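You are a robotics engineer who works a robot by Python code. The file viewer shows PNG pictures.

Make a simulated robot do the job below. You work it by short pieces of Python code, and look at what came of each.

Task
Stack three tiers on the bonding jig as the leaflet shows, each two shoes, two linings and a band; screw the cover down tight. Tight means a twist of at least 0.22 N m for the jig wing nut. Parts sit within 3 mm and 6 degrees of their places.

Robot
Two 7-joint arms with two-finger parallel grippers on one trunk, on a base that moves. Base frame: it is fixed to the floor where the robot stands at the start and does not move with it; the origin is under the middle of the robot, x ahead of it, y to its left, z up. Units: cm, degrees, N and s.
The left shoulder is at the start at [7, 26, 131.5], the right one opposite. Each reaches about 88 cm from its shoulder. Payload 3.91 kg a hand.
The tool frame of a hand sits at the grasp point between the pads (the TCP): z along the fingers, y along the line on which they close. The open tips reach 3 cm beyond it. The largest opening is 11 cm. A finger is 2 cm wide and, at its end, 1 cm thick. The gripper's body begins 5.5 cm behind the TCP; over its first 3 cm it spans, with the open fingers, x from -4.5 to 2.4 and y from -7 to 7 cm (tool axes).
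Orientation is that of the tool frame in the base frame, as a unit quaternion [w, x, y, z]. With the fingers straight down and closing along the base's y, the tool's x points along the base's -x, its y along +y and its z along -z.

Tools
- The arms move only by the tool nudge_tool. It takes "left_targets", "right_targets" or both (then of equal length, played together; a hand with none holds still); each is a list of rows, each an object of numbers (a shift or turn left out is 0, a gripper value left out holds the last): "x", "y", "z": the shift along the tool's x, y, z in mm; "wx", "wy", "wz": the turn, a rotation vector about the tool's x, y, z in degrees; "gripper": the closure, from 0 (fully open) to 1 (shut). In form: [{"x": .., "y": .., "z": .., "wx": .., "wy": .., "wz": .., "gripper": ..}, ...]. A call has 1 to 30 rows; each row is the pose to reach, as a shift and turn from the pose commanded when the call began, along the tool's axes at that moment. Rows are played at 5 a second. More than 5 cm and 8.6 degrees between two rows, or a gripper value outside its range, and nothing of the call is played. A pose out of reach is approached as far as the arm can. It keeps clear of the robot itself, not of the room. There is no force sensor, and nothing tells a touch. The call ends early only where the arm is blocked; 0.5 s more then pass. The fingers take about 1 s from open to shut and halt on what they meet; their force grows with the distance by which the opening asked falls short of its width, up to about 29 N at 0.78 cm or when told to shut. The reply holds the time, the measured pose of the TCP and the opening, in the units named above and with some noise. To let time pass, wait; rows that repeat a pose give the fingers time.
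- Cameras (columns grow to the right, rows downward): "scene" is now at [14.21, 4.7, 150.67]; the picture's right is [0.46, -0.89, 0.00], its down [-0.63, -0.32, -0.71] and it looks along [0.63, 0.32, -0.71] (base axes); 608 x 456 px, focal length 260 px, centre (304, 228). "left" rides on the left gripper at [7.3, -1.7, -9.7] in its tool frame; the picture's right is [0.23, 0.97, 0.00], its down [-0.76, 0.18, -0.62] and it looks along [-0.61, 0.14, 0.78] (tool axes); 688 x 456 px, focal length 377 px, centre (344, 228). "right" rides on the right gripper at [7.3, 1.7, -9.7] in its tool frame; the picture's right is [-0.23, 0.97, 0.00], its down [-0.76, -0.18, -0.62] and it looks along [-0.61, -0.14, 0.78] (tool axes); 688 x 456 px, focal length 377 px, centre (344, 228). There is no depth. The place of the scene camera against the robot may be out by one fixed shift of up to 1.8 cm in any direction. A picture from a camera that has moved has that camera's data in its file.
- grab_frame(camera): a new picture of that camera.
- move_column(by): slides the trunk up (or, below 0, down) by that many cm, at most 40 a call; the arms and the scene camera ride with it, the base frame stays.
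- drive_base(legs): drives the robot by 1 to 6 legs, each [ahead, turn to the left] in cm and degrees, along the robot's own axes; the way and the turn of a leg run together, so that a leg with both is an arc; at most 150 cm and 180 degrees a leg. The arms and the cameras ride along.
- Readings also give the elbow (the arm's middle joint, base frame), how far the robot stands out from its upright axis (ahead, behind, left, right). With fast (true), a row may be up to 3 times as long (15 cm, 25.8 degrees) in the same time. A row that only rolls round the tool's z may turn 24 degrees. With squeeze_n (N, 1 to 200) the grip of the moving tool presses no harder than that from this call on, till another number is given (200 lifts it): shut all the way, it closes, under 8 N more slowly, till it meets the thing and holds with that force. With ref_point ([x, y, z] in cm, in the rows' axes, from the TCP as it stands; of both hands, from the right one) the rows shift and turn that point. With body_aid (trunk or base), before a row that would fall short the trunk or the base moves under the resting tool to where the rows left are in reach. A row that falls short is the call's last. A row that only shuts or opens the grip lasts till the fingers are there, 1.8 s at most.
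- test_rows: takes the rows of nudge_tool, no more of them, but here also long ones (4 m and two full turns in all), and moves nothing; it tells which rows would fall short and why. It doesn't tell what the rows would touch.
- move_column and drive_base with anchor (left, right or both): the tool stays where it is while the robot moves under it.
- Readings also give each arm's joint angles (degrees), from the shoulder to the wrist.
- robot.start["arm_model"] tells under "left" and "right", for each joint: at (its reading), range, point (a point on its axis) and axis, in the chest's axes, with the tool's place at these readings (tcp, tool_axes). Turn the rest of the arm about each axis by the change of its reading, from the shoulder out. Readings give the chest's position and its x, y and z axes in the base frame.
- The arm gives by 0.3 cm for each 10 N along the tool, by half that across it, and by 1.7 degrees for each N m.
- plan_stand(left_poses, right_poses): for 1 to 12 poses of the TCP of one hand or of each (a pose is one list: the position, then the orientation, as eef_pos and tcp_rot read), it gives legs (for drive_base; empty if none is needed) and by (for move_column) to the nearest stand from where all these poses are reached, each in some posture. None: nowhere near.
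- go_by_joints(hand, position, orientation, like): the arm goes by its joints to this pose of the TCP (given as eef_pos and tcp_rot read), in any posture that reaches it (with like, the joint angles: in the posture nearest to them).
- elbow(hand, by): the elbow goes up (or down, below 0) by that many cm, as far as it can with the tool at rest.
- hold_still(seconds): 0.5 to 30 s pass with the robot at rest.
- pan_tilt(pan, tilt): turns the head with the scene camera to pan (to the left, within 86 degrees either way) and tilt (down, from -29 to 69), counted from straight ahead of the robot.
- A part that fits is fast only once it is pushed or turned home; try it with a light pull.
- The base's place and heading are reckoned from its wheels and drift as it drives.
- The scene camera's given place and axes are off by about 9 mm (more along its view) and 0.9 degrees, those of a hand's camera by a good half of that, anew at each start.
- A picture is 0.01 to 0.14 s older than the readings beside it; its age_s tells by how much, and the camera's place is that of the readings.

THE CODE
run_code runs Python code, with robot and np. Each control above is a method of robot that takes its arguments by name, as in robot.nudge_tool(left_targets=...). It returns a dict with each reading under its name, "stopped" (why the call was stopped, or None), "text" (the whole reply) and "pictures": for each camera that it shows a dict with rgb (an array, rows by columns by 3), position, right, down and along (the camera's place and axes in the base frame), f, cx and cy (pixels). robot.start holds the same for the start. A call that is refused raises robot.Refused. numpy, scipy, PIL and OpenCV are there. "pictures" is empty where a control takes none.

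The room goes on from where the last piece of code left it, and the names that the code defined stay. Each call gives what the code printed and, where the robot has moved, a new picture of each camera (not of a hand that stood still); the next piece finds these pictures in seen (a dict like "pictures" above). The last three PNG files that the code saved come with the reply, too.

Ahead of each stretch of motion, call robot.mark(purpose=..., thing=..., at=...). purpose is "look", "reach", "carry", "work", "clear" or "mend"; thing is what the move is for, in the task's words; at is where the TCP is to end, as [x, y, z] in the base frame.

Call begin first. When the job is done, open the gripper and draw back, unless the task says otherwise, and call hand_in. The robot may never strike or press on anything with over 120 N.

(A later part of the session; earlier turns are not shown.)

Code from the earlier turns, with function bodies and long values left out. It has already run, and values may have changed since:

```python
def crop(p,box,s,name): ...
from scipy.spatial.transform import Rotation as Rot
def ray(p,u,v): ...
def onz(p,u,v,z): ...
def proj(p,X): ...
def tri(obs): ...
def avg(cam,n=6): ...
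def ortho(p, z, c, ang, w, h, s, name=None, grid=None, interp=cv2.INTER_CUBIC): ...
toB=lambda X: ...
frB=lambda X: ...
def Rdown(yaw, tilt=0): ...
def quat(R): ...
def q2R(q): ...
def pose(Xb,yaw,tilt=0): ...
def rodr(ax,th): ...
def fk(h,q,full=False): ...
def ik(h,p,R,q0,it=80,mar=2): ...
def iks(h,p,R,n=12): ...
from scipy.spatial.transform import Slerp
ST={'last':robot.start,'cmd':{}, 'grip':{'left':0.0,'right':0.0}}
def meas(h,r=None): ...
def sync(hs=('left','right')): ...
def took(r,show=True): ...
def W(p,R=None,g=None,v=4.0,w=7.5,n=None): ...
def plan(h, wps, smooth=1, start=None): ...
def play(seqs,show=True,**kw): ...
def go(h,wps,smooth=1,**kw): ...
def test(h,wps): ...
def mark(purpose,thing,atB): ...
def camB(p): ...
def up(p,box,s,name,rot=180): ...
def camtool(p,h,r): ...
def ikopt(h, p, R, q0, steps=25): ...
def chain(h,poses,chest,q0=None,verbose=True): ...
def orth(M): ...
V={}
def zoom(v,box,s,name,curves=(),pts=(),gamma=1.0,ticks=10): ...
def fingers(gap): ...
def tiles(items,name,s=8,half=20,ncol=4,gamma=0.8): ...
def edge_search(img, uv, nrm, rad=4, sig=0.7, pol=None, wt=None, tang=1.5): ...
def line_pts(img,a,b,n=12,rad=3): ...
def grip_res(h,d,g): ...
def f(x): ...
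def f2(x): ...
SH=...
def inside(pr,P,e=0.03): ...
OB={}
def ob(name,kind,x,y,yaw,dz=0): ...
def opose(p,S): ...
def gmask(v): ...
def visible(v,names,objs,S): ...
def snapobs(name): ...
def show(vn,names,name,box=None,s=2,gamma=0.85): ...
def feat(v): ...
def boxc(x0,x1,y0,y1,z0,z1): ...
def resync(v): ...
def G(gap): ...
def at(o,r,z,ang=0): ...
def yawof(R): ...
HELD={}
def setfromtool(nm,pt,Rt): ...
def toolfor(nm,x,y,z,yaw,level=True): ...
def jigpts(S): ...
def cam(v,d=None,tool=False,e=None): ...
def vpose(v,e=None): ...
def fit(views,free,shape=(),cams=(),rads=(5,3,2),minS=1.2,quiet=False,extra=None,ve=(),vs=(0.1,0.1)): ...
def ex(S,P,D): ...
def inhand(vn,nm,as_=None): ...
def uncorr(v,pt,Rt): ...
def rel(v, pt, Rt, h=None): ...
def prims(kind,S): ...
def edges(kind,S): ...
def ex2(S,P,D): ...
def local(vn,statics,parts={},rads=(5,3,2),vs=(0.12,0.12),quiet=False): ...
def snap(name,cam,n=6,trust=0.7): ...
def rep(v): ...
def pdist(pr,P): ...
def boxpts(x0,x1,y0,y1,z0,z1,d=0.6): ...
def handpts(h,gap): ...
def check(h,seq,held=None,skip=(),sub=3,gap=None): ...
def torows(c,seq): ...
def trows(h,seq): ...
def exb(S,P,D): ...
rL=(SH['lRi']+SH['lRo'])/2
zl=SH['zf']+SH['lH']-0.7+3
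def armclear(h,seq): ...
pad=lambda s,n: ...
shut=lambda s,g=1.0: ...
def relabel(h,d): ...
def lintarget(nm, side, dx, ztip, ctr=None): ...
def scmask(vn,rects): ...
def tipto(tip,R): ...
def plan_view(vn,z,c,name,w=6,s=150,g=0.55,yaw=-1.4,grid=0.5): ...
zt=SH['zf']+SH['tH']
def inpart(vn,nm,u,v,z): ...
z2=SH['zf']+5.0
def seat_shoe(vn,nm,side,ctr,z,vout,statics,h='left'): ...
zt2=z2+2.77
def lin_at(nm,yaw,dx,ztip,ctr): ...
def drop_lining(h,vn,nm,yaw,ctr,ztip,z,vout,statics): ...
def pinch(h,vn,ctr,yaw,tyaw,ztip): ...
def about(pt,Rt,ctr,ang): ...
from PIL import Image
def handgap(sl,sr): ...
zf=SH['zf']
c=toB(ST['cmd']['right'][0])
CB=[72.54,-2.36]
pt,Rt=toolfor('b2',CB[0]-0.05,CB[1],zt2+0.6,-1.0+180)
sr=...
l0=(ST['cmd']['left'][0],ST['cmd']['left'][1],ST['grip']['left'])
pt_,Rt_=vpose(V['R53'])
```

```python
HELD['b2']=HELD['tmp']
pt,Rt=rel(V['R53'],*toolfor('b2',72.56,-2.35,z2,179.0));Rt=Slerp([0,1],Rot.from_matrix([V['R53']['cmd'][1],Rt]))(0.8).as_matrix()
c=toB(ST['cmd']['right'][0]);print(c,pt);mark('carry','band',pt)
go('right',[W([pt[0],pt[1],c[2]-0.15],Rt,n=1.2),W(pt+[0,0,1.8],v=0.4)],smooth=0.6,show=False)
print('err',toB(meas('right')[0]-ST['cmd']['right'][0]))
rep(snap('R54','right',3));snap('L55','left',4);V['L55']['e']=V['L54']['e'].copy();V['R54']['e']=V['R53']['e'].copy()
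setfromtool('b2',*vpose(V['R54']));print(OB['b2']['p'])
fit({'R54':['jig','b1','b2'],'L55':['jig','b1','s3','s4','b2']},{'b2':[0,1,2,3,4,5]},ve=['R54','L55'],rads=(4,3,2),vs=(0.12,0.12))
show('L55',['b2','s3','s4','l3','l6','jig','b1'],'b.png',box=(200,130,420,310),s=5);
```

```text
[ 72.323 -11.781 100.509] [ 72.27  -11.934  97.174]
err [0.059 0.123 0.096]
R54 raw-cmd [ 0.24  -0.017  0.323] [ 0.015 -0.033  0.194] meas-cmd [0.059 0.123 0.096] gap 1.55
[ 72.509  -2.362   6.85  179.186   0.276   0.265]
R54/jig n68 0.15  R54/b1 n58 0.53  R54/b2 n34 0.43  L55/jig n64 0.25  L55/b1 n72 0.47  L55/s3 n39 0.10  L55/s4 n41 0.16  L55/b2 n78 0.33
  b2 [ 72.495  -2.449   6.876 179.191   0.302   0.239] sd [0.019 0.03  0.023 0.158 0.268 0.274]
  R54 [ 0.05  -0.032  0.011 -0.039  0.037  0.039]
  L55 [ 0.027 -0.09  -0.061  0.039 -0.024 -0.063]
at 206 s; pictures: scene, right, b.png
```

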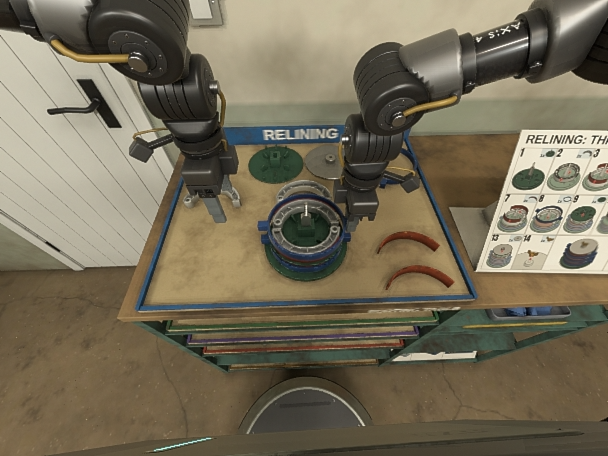

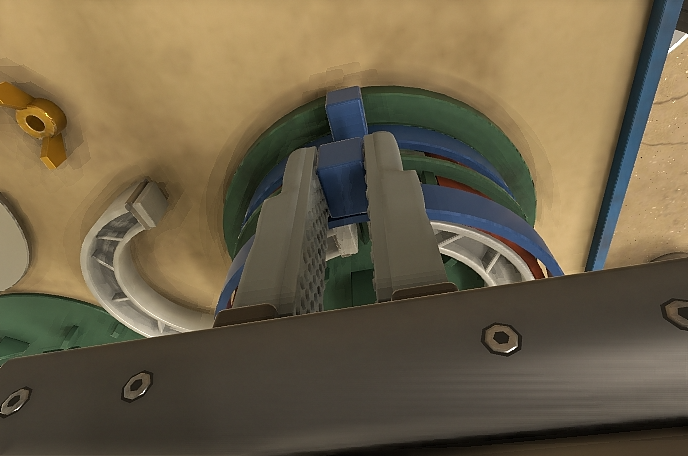

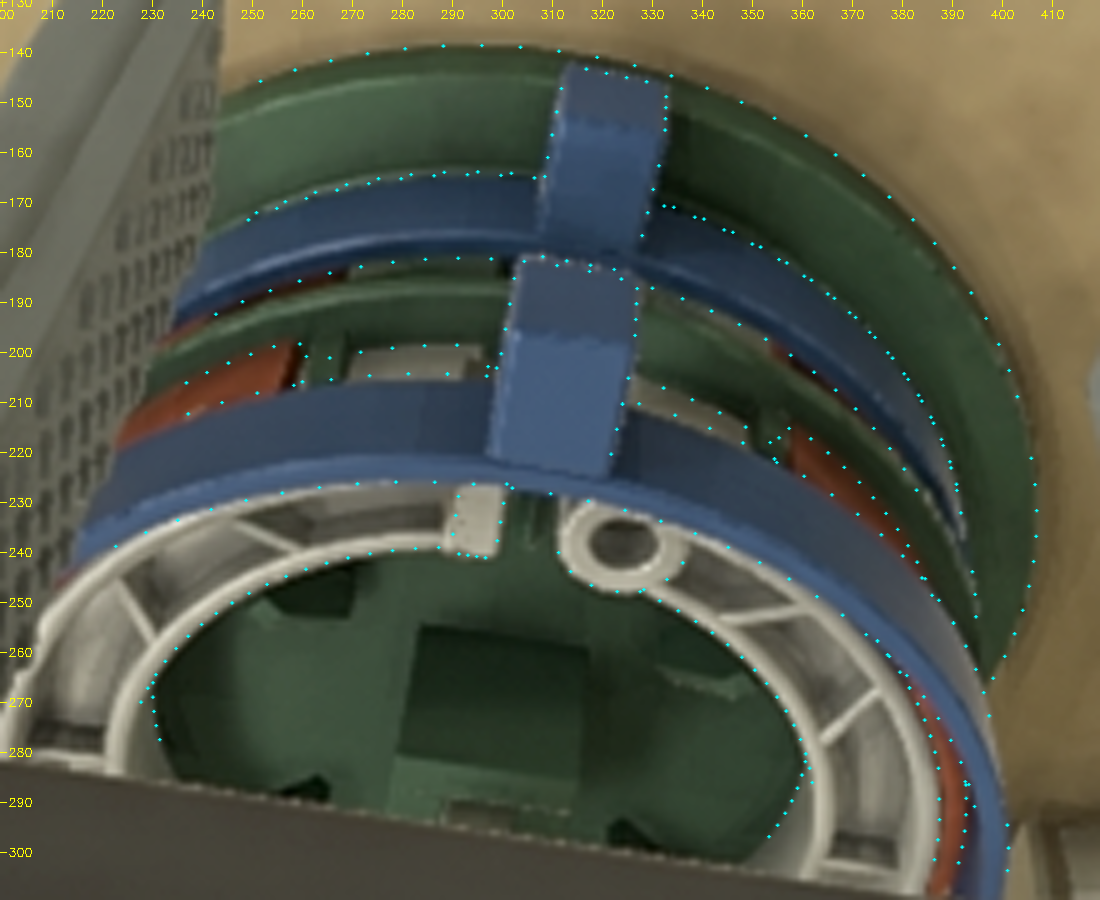

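```python
c=toB(ST['cmd']['right'][0]);pt=c+[0.06,0.07,-1.98];mark('carry','band',pt)
go('right',[W(c+[0.06,0.07,-0.6],n=1.2),W(pt,v=0.45),W(None,n=0.7)],smooth=0.6,show=False)
e=toB(meas('right')[0]-ST['cmd']['right'][0]);print('err',e);assert e[2]<0.45
mark('clear','band',pt+[0,0,4]);go('right',[W(None,None,G(3.0),n=1.5)],smooth=0,show=False)
rep(snap('R55','right',3));snap('L56','left',4);V['L56']['e']=V['L55']['e'].copy();V['R55']['e']=V['R54']['e'].copy();snap('S41','scene',6);scmask('S41',[(328,100,420,238)])
OB['b2']['p']=np.array([72.56,-2.38,5.0,179.1,0,0])
fit({'R55':['jig','b1','b2'],'L56':['jig','b1','s3','s4','b2'],'S41':['jig','b1','b2','s3','s4']},{'b2':[0,1,2,3,4,5]},ve=['R55','L56'],rads=(4,3,2),vs=(0.12,0.12))
show('L56',['b2','s3','s4','l3','l6','jig','b1'],'b.png',box=(200,130,420,310),s=5);show('R55',['b2','s3','s4','l3','l6','jig','b1'],'a.png',box=(200,60,580,330),s=3);
```

```text
err [0.071 0.24  0.046]
R55 raw-cmd [0.063 0.148 0.247] [-0.037 -0.069  0.129] meas-cmd [0.034 0.279 0.096] gap 3.03
R55/jig n60 0.12  R55/b1 n36 0.39  R55/b2 n42 0.36  L56/jig n63 0.27  L56/b1 n67 0.51  L56/s3 n37 0.08  L56/s4 n40 0.18  L56/b2 n78 0.23  S41/jig n106 0.12  S41/b1 n89 0.18  S41/b2 n108 0.26  S41/s3 n80 0.21  S41/s4 n51 0.21
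  b2 [ 72.533  -2.318   4.887 179.098  -0.093   0.249] sd [0.014 0.025 0.02  0.096 0.245 0.246]
  R55 [-0.037  0.045  0.028 -0.044  0.07   0.08 ]
  L56 [ 0.    -0.075 -0.049  0.041 -0.02  -0.052]
at 208 s; pictures: scene, right, b.png, a.png
```

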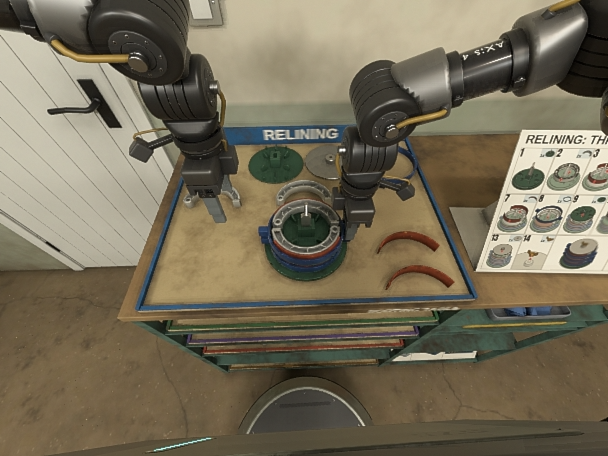

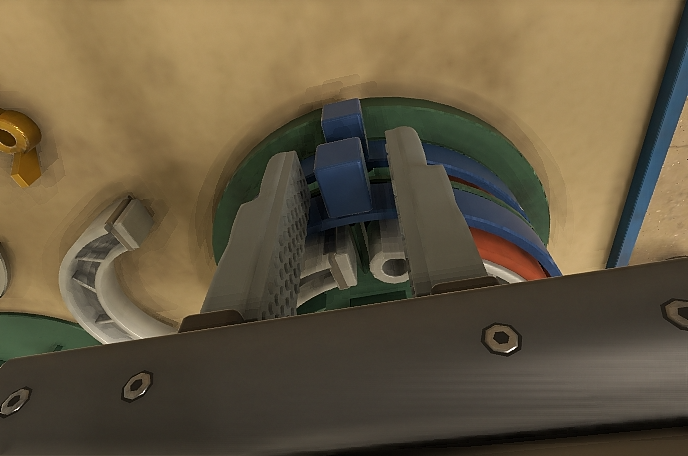

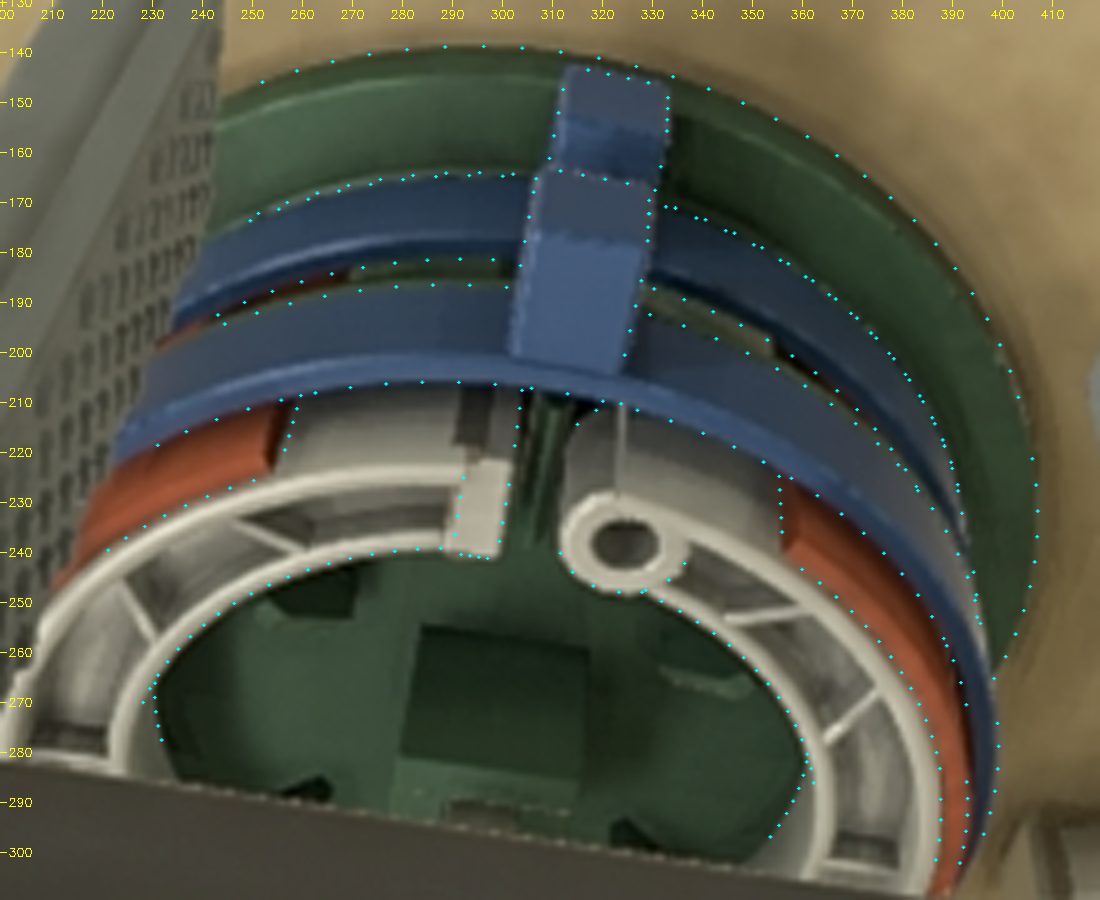

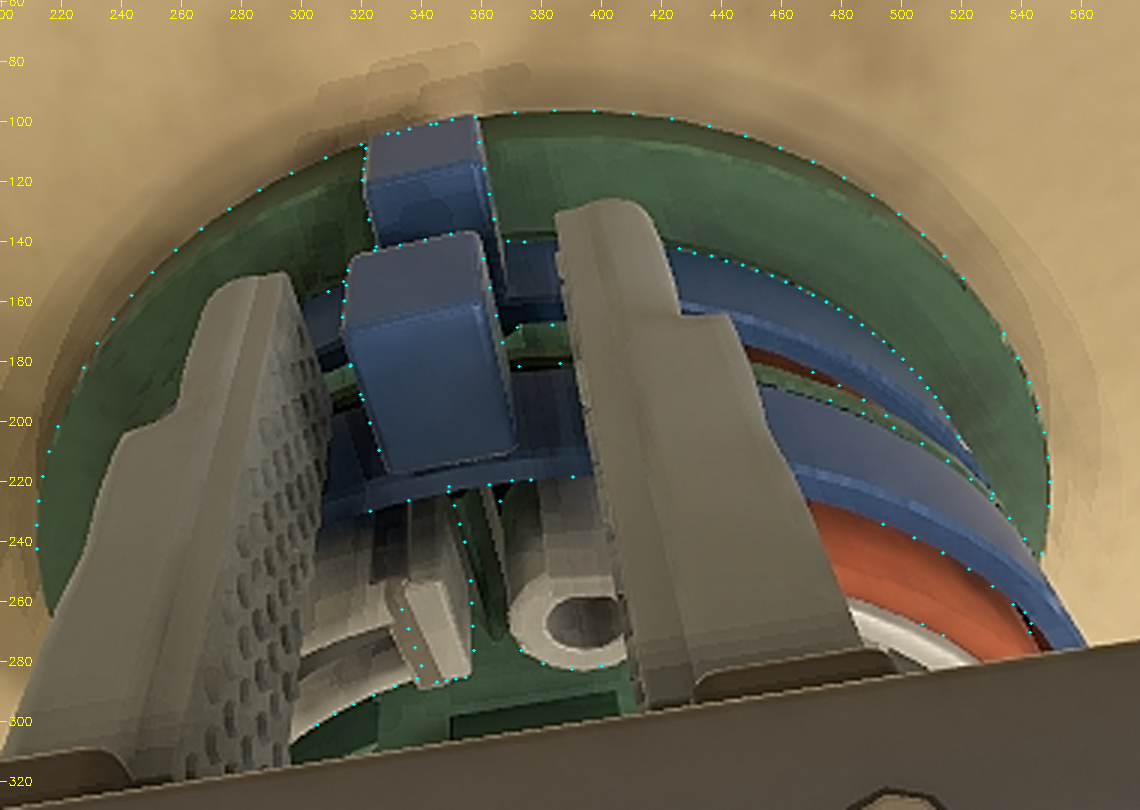

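```python
OB['b2']['p']=np.array([72.54,-2.34,4.97,179.1,0,0])
a=plan_view('L56',zf+0.42,OB['p2']['p'][:2],None,w=18,s=45,grid=1);b=plan_view('R47',zf+0.42,OB['p2']['p'][:2],None,w=18,s=45,grid=1);Image.fromarray(np.hstack([a,b])).save('a.png')
for tilt in (-25,-30):
    Rp=Rdown(-181.4,tilt);gp=tipto([OB['p2']['p'][0]+0.4,OB['p2']['p'][1],zf+0.42+1.1],Rp);print(gp)
    sl=plan('left',[W([88,9,104],Rdown(-160,tilt*0.7),G(5.2)),W(gp+[-1.0,0,4.0],Rp,G(4.6)),W(gp,Rp,G(4.4),v=1.5)],smooth=1.5)
    check('left',sl);trows('left',sl)
    q,e,m=ikopt('left',gp-toB(ST['last']['chest position']),Rp,np.array(ST['last']['left_joint angles']),20);print(q.round(0),e,m)
```

```text
[100.836   4.947  93.155]
rows 18 fing-p2 0.68@18; fing-floor 1.09@18
every row is in reach
[  88.  -14. -130.   24.  -51.   16.  -38.] 0.00845050705492592 9.040095411635576
[100.604   4.952  93.034]
rows 18 fing-p2 0.60@18; fing-floor 1.02@18
every row is in reach
[ 82.  -5. -90.  33. -58. -21. -60.] 0.014889684556981182 18.07712859467877
at 208 s; pictures: scene, a.png
```

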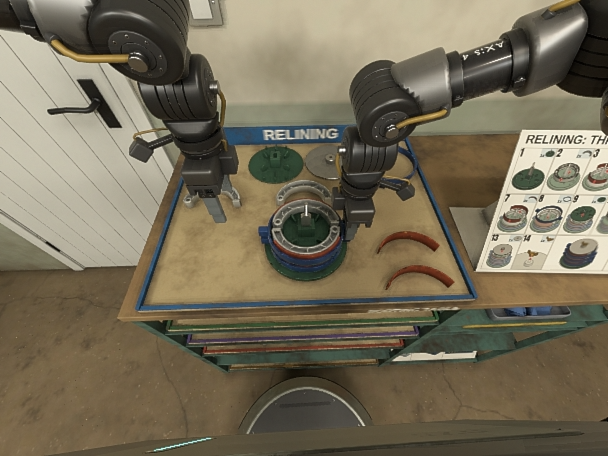

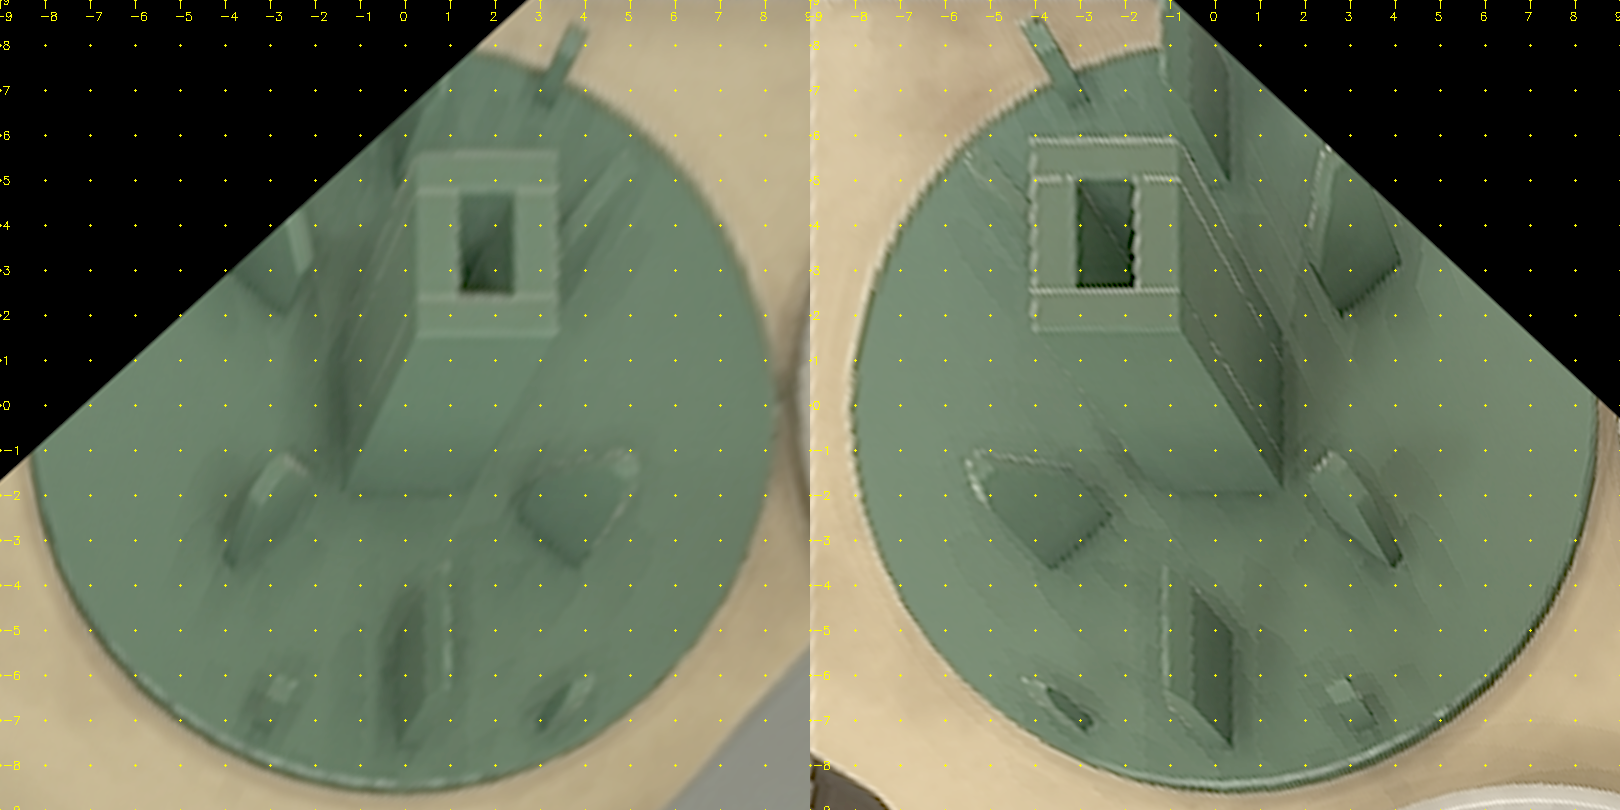

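```python
Rp=Rdown(-181.4,-28);gp=tipto([OB['p2']['p'][0]+0.4,OB['p2']['p'][1],zf+0.42+1.1],Rp)
sl=plan('left',[W([88,9,104],Rdown(-150,-18),G(5.5)),W(gp+[-1.0,0,3.6],Rp,G(4.6))],smooth=1.5)
check('left',sl);ok=trows('left',sl)
dest=plan('left',[W([80,6,110],Rdown(-240,-28)),W([72.5,-1.4,110],Rdown(-271.4,-28)),W([72.5,-1.4,101],Rdown(-271.4,-28))],start=sl[-1]);trows('left',sl+dest)
c=toB(ST['cmd']['right'][0]);gl=at('l2',rL,zl+0.05);Rl=Rdown(90+OB['l2']['p'][3])
sr=plan('right',[W(c+[0,-0.6,1.0],None,v=1.5),W(c+[0,-3.5,2.5],None,G(2.6),v=3),W(gl+[0,1.5,4.0],Rl,G(2.0),v=3),W(gl+[0,0,2.2],Rl,G(2.0),v=2)],smooth=1.2);check('right',sr);armclear('right',sr);ok&=trows('right',sr);handgap(sl,sr)
if ok:
    mark('reach','spacer plate',gp);play({'left':sl,'right':sr})
    rep(snap('L57','left',5));rep(snap('R56','right',4));snap('S42','scene',6)
    local('R56',['l1'],{'l2':[0,1,3]});show('R56',['l1','l2','jig'],'b.png')
    show('L57',['p2','cov'],'a.png')
```

```text
rows 15 
every row is in reach
every row is in reach
rows 8 fing-b2 0.36@1; fing-p1 0.45@1; fing-s3 1.30@1; fing-s4 1.40@1
arm axis to leaflet 13.7 q [ 108.   33. -123.  113.  -63.    5.   78.] margin 21
every row is in reach
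hand gap (16.2, 0)
t 212.1 stopped None
  left B [99.646  5.068 96.84 ] gap 4.63 err [-0.05   0.118  0.155] [ 0.345  0.077 -0.057] q [96.9, -6.4, -127.1, 47.2, -50.3, 5.9, -28.4]
  right B [ 73.024 -25.715  96.27 ] gap 2.04 err [0.204 0.081 0.137] [0.097 0.061 0.166] q [108.3, 32.4, -123.3, 112.6, -62.8, 5.7, 77.8]
  chest [ 24.576  -0.39  124.32 ]
L57 raw-cmd [-0.019  0.122  0.079] [ 0.254  0.137 -0.024] meas-cmd [-0.05   0.118  0.155] gap 4.63
R56 raw-cmd [0.216 0.113 0.408] [0.19  0.1   0.072] meas-cmd [0.204 0.081 0.137] gap 2.04
R56/l1 n62 0.12  R56/l2 n39 0.17
  l2 [ 65.101 -25.612   0.     -1.098   0.      0.   ] sd [0.034 0.035 3.333]
  R56 [ 0.041  0.086 -0.052 -0.002 -0.009 -0.035]
  true tool [ 72.925 -25.681  96.163] yaw 88.87 true-cmd [0.104 0.115 0.03 ] [0.188 0.092 0.037]
at 212 s; pictures: scene, right, left, b.png, a.png
```

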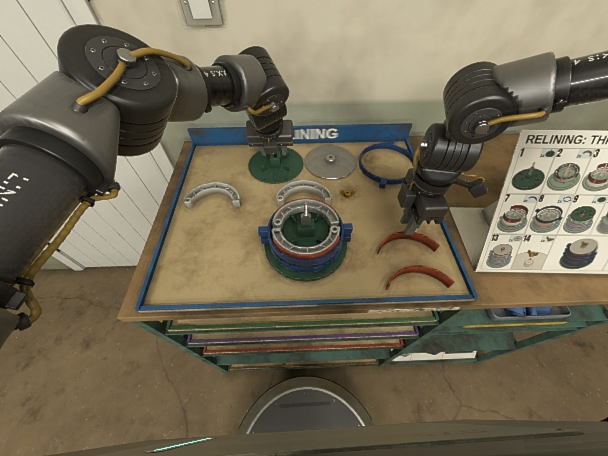

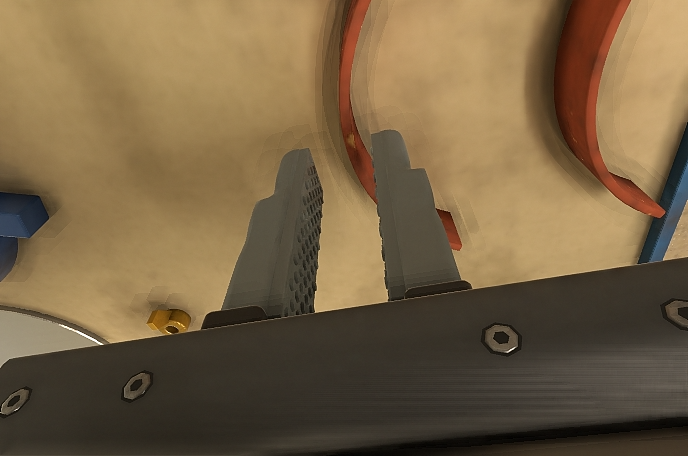

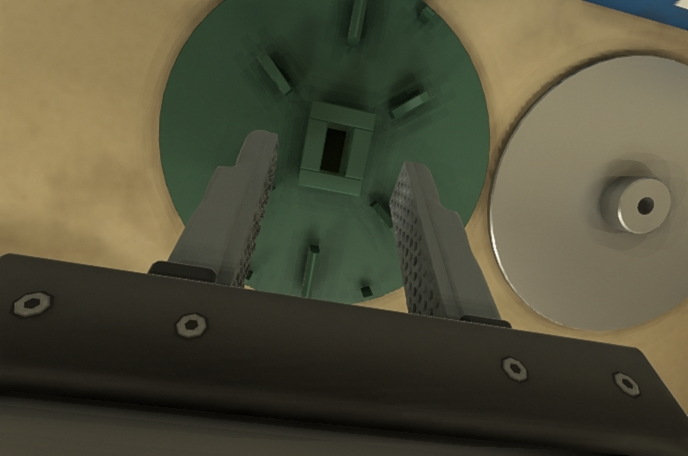

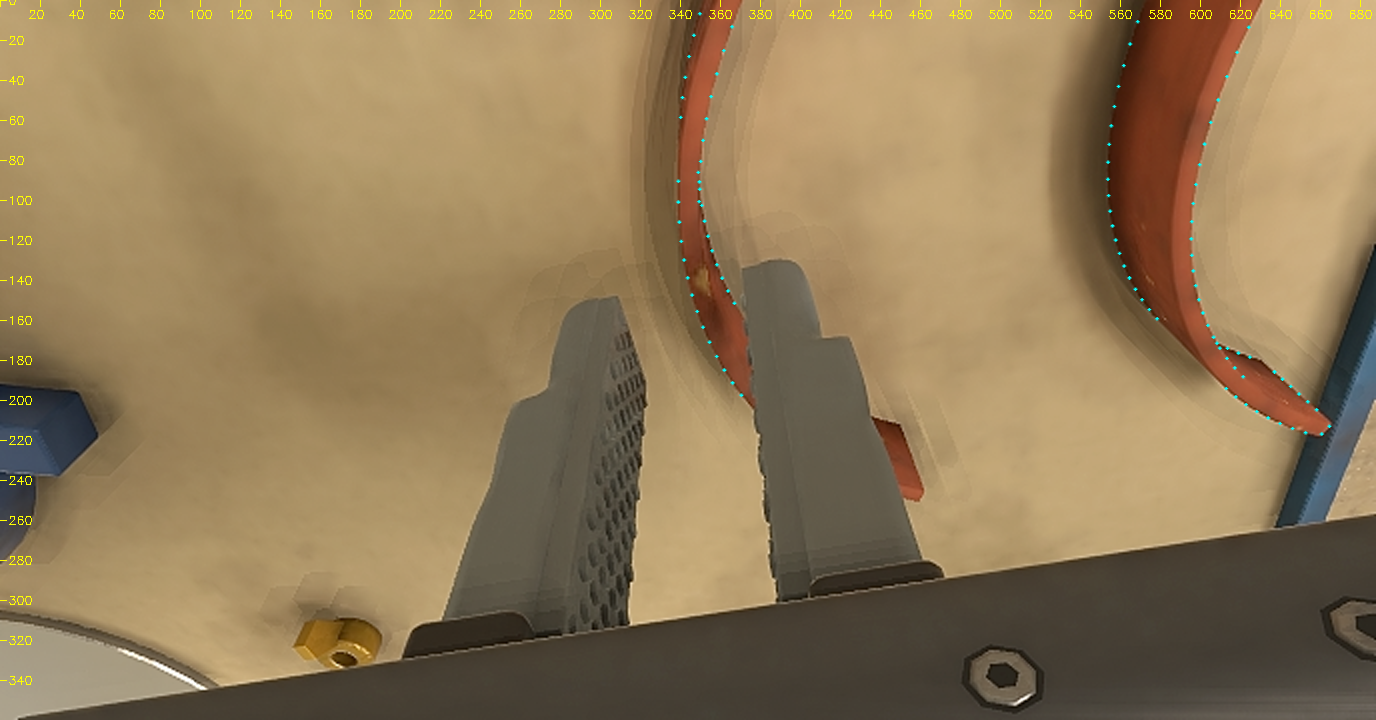

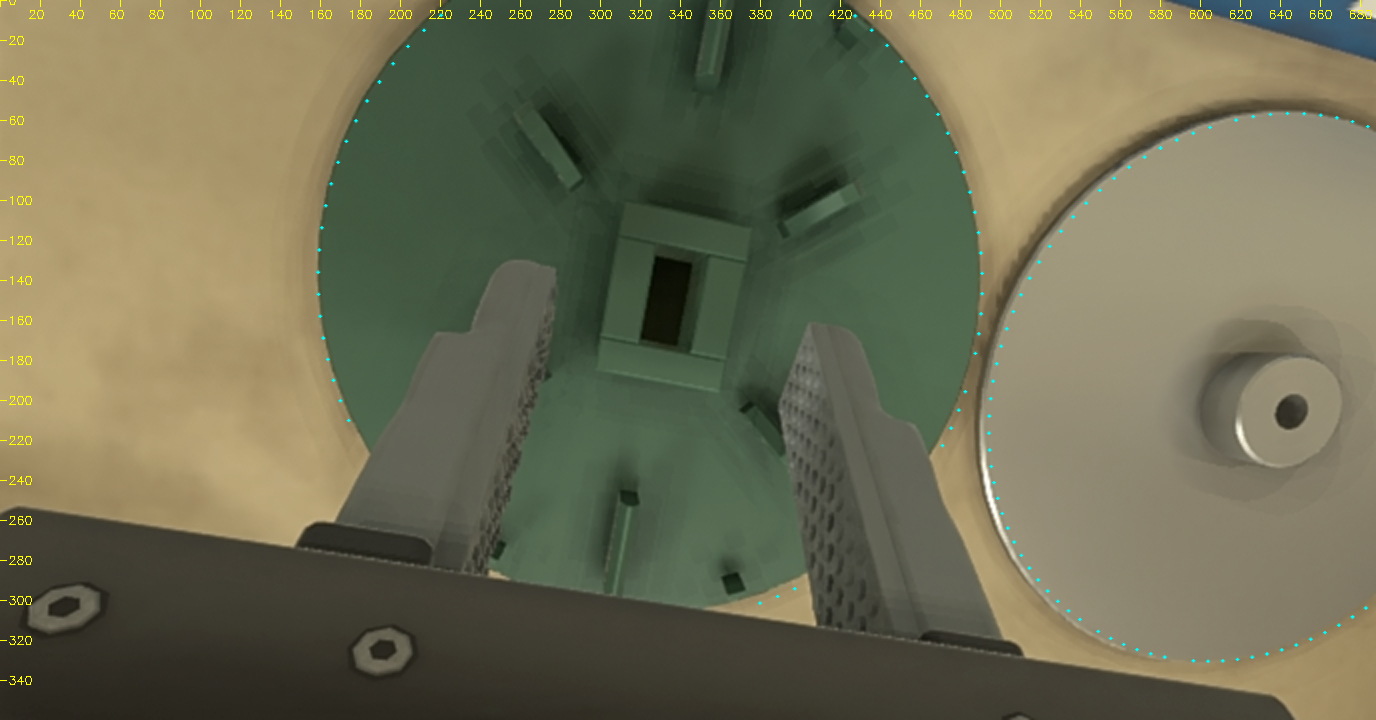

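```python
V['L57']['e']=np.zeros(6)
fit({'L57':['p2']},{'p2':[0,1]},rads=(6,4,2))
a=plan_view('L57',zf+0.42+SH['hH'],OB['p2']['p'][:2],None,w=5,s=160,grid=0.5)
b=plan_view('L57',zf+0.42+1.5,OB['p2']['p'][:2],None,w=16,s=50,grid=1)
Image.fromarray(np.hstack([a,b])).save('a.png')
zoom(V['L57'],(580,150,688,260),8,'b.png');
```

```text
L57/p2 n47 0.63
  p2 [101.841   4.975   0.     88.6     0.      0.   ] sd [0.015 0.011]
at 212 s; pictures: a.png, b.png
```

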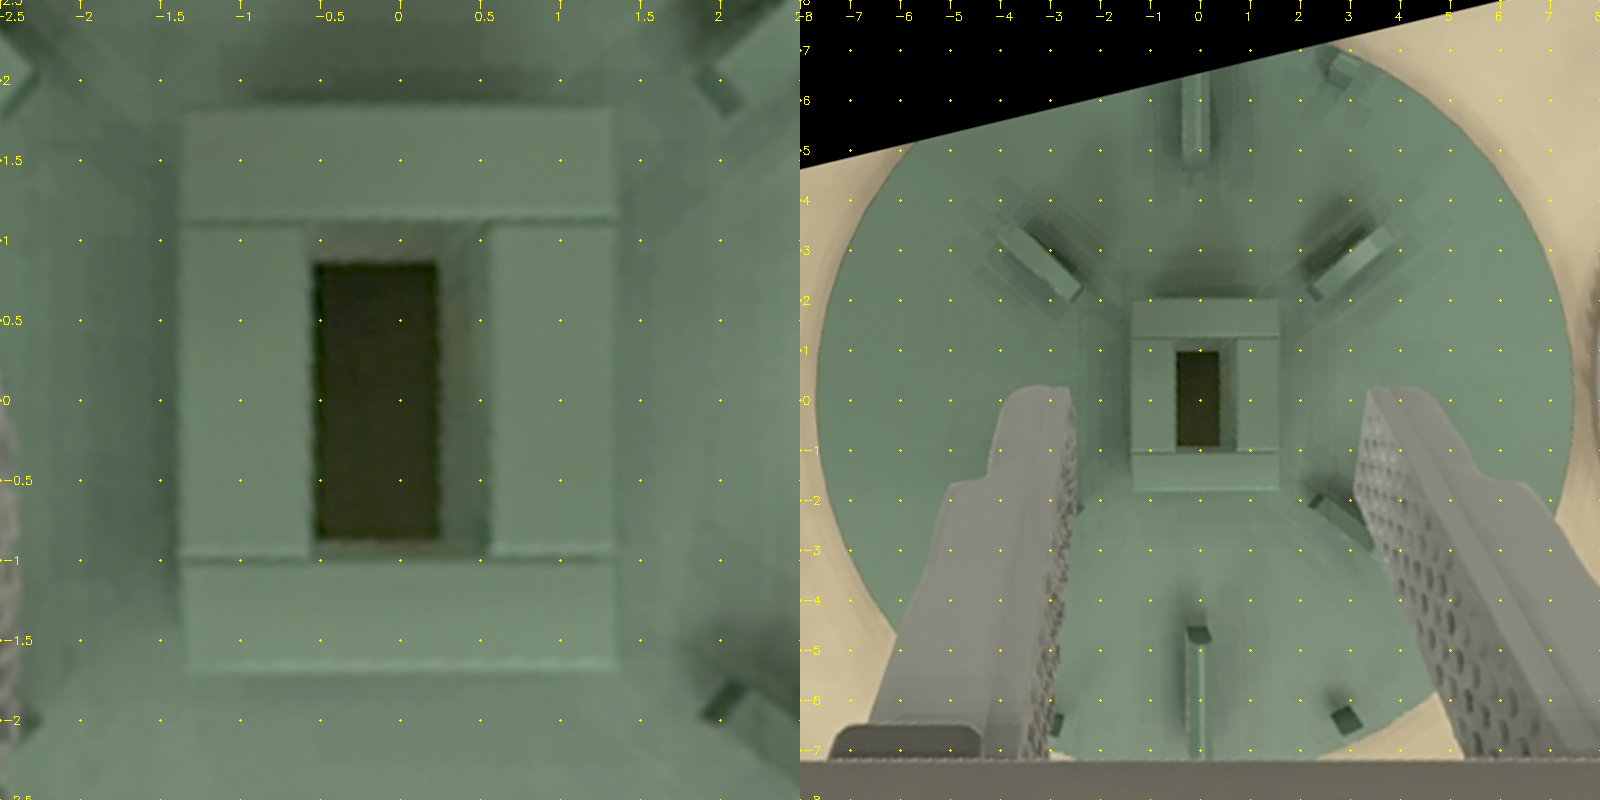

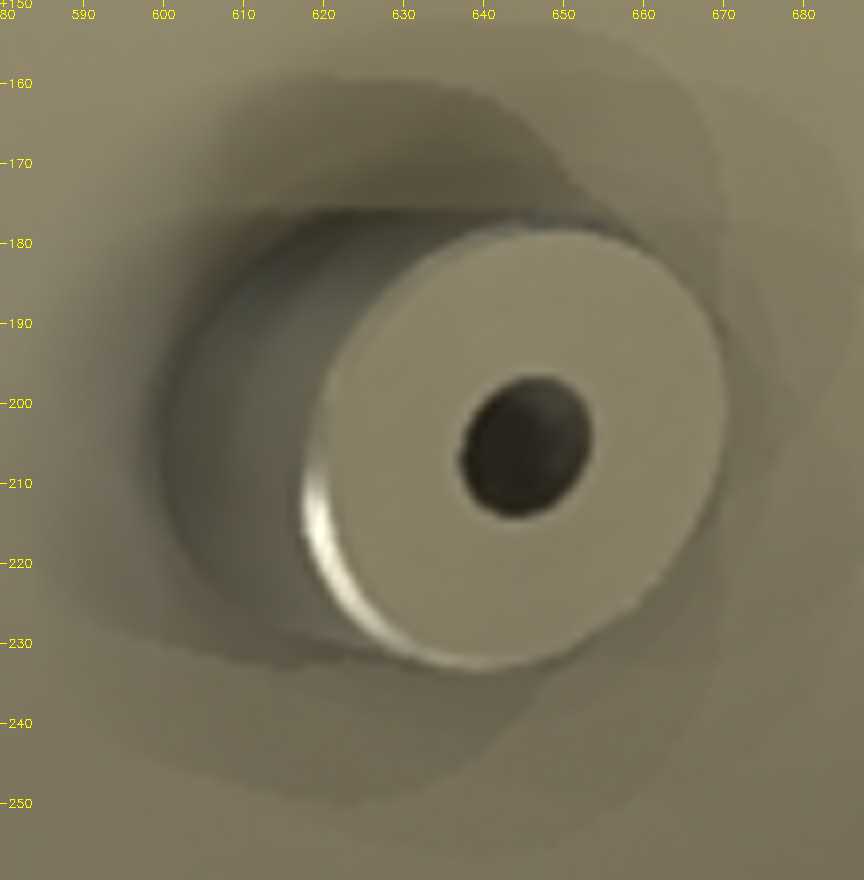

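```python
OB['p2']['p'][:4]=[101.9,4.99,0,89.0]
Rp=Rdown(-181.0,-28);gp=tipto([OB['p2']['p'][0]+0.4,OB['p2']['p'][1],zf+0.42+1.1],Rp)
pl,Rl_=rel(V['L57'],gp,Rp)
sl=plan('left',[W(pl+[-0.3,0,1.5],Rl_,G(4.3),v=1.6),W(pl,v=1.2)],smooth=0.8);check('left',sl);ok=trows('left',sl)
OB['l2']['p'][3]=-1.2
pr,Rr=rel(V['R56'],at('l2',rL,zl+0.05),Rdown(88.8));sr=plan('right',[W(pr+[0,0,0.8],Rr,G(1.8),v=1.2),W(pr,v=0.8)],smooth=0.8);check('right',sr)
n=max(len(sl),len(sr))
if ok:
    mark('reach','spacer plate',gp);play({'left':shut(pad(sl,n)),'right':shut(pad(sr,n))})
    rep(snap('L58','left',3));rep(snap('R57','right',3))
    local('R57',['l1'],{'l2':[0,1]});inhand('R57','l2');show('R57',['l1','l2'],'b.png')
    fit({'L58':['p2']},{'p2':[0,1]},rads=(6,4,2));plan_view('L58',zf+0.42+SH['hH'],OB['p2']['p'][:2],'a.png',w=5,s=160,grid=0.5)
```

```text
rows 4 fing-p2 0.58@4; fing-floor 1.00@4
every row is in reach
rows 4 fing-l2 0.61@3
t 213.7 stopped None
  left B [100.852   5.046  93.07 ] gap 2.79 err [-0.051  0.068  0.021] [ 0.002 -0.162  0.114] q [90.0, -8.9, -125.8, 35.9, -49.0, 5.7, -34.6]
  right B [ 72.71  -25.805  94.07 ] gap 0.42 err [0.074 0.082 0.167] [-0.296 -0.215  0.08 ] q [105.2, 32.1, -124.2, 112.0, -61.6, 2.2, 77.5]
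  chest [ 24.505  -0.303 124.69 ]
L58 raw-cmd [-0.173  0.152 -0.082] [-0.015 -0.068 -0.021] meas-cmd [-0.051  0.068  0.021] gap 2.79
R57 raw-cmd [0.277 0.063 0.276] [-0.163 -0.322  0.162] meas-cmd [0.074 0.082 0.167] gap 0.42
R57/l1 n60 0.21  R57/l2 n35 0.27
  l2 [ 65.157 -25.618   0.     -1.2     0.      0.   ] sd [0.033 0.031]
  R57 [0.042 0.077 0.001 0.048 0.053 0.041]
  true tool [ 72.731 -25.788  93.971] yaw 88.97 true-cmd [0.095 0.099 0.068] [-0.115 -0.269  0.203]
in hand l2 [-0.059  7.608  5.006]
L58/p2 n46 0.72
  p2 [101.872   4.988   0.     89.      0.      0.   ] sd [0.014 0.009]
at 214 s; pictures: scene, right, left, b.png, a.png
```

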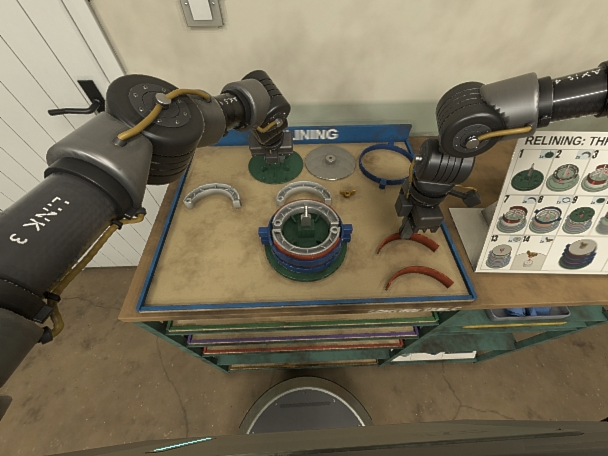

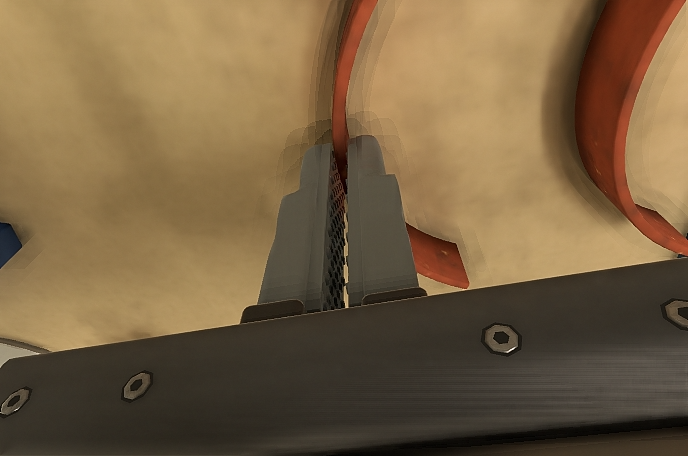

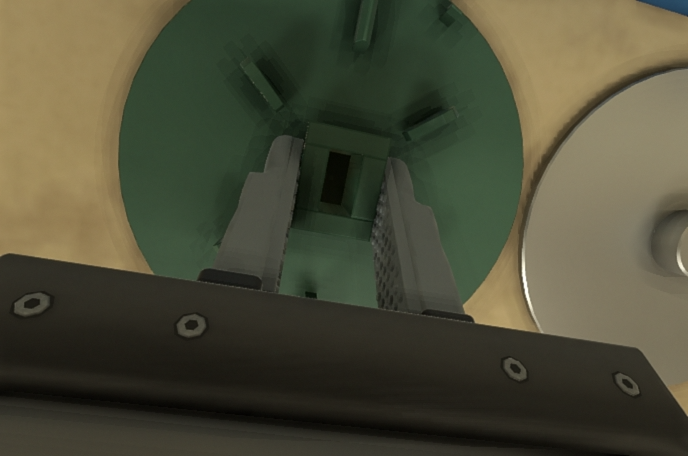

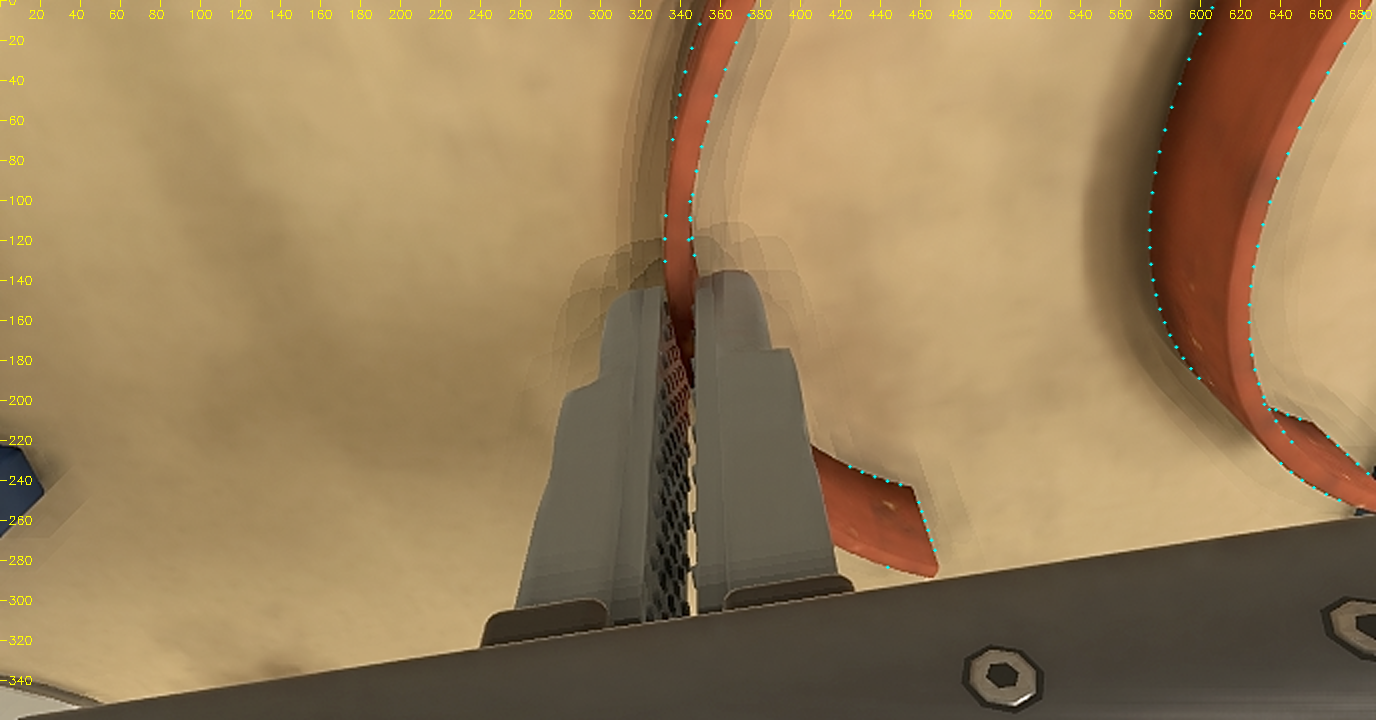

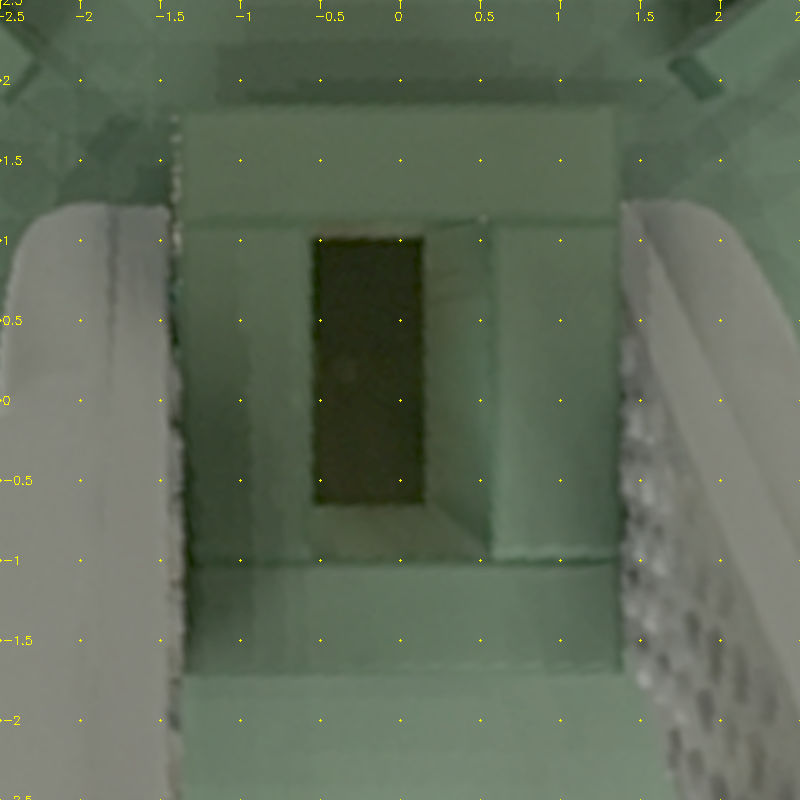

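```python
OB['p2']['p'][:4]=[101.93,4.99,0,88.9];inhand('L58','p2')
c=toB(ST['cmd']['left'][0]);pt,Rt=toolfor('p2',72.6,-2.37,zt+0.5,-1.2);print(pt,yawof(Rt))
sl=plan('left',[W(c+[-0.3,0,2.0],None,v=2),W(c+[-4,0.5,8],Rdown(-190,-28)),W([84,3,108.8],Rdown(-232,-28)),W(pt+[0.8,0.3,0.9],Rt),W(pt,v=1.0)],smooth=1.5)
check('left',sl,'p2');r0=(ST['cmd']['right'][0],ST['cmd']['right'][1],ST['grip']['right']);handgap(sl,[r0])
if trows('left',sl):
    mark('carry','spacer plate',pt);play({'left':sl})
    rep(snap('L59','left',5));snap('S43','scene',8)
    setfromtool('p2',*vpose(V['L59']));print(OB['p2']['p'])
    zoom(V['L59'],(290,110,400,240),7,'a.png',gamma=0.55);show('S43',['p2','jig','b1','b2'],'b.png',box=(250,160,360,290),s=7)
```

```text
in hand p2 [-1.014 -0.016  4.136]
[ 72.623  -1.309 107.94 ] 88.90304877604964
rows 17 held-floor 0.21@1; held-back 0.40@1; held-cov 0.92@1; fing-floor 1.22@1; held-jigpost 1.35@12
hand gap (14.5, 16)
every row is in reach
t 217.4 stopped None
  left B [ 72.589  -1.417 107.87 ] gap 2.79 err [-0.034 -0.109 -0.07 ] [-0.02  -0.233 -0.029] q [114.7, 15.7, -113.6, 109.1, -37.5, 14.6, -80.6]
  right B [ 72.729 -25.813  94.07 ] gap 0.42 err [0.093 0.074 0.167] [-0.296 -0.215  0.08 ] q [105.4, 32.1, -124.1, 112.1, -61.7, 2.4, 77.5]
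  chest [ 24.729  -0.195 124.47 ]
L59 raw-cmd [ 0.036  0.028 -0.215] [ 0.025 -0.115  0.031] meas-cmd [-0.034 -0.109 -0.07 ] gap 2.79
[72.609 -2.38  14.857 -1.169  0.025 -0.115]
at 217 s; pictures: scene, left, a.png, b.png
```

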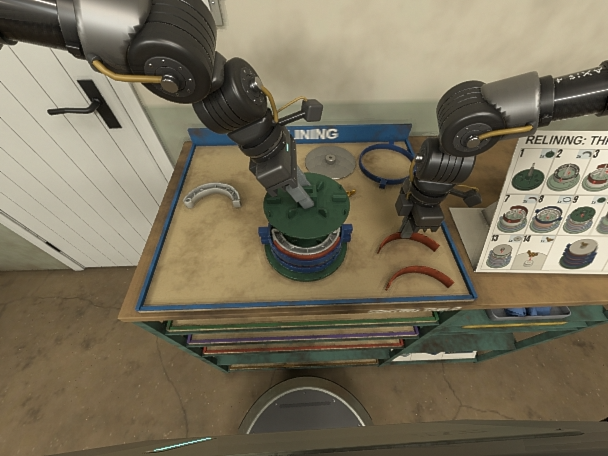

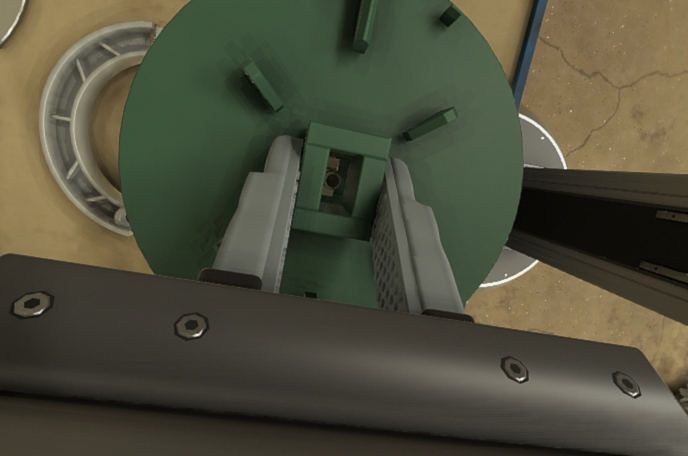

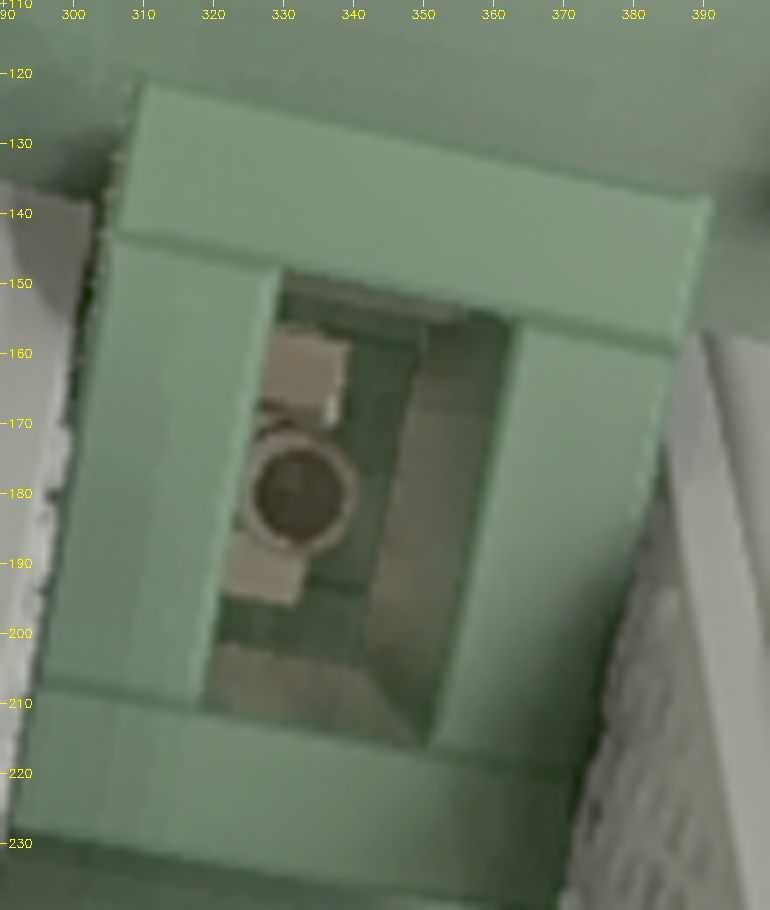

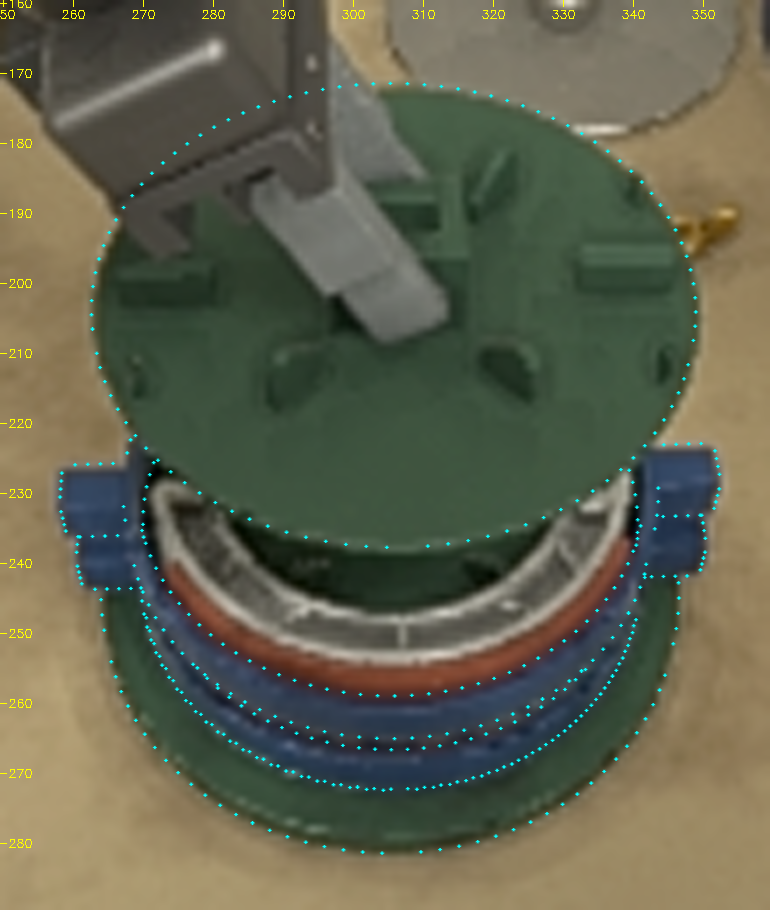

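```python
dz=zt-(zf+OB['p2']['p'][2]);print(dz)
print('stud',inpart('L59','p2',332.2,180.2,dz))
top=0.42+SH['hH']
for uv in [(329.5,148),(364,155.5),(351.5,216),(318,210.5)]: print('slot top',inpart('L59','p2',*uv,top))
for uv in [(350.2,158),(341.5,204.5),(320,201.5)]: print('slot bottom',inpart('L59','p2',*uv,0))
a=plan_view('L59',zt,[72.6,-2.37],None,w=3,s=250,grid=0.25);b=plan_view('L59',zf+10.6,[72.6,-2.37],None,w=3,s=250,grid=0.25);Image.fromarray(np.hstack([a,b])).save('a.png')
```

```text
-0.4566766126354054
stud [-0.081  0.128 -0.457]
slot top [ 0.563 -1.05   3.364]
slot top [-0.604 -1.043  3.364]
slot top [-0.606  1.015  3.364]
slot top [0.546 1.039 3.364]
slot bottom [-0.6   -0.943  0.   ]
slot bottom [-0.629  1.043  0.   ]
slot bottom [0.296 1.087 0.   ]
at 217 s; pictures: a.png
```

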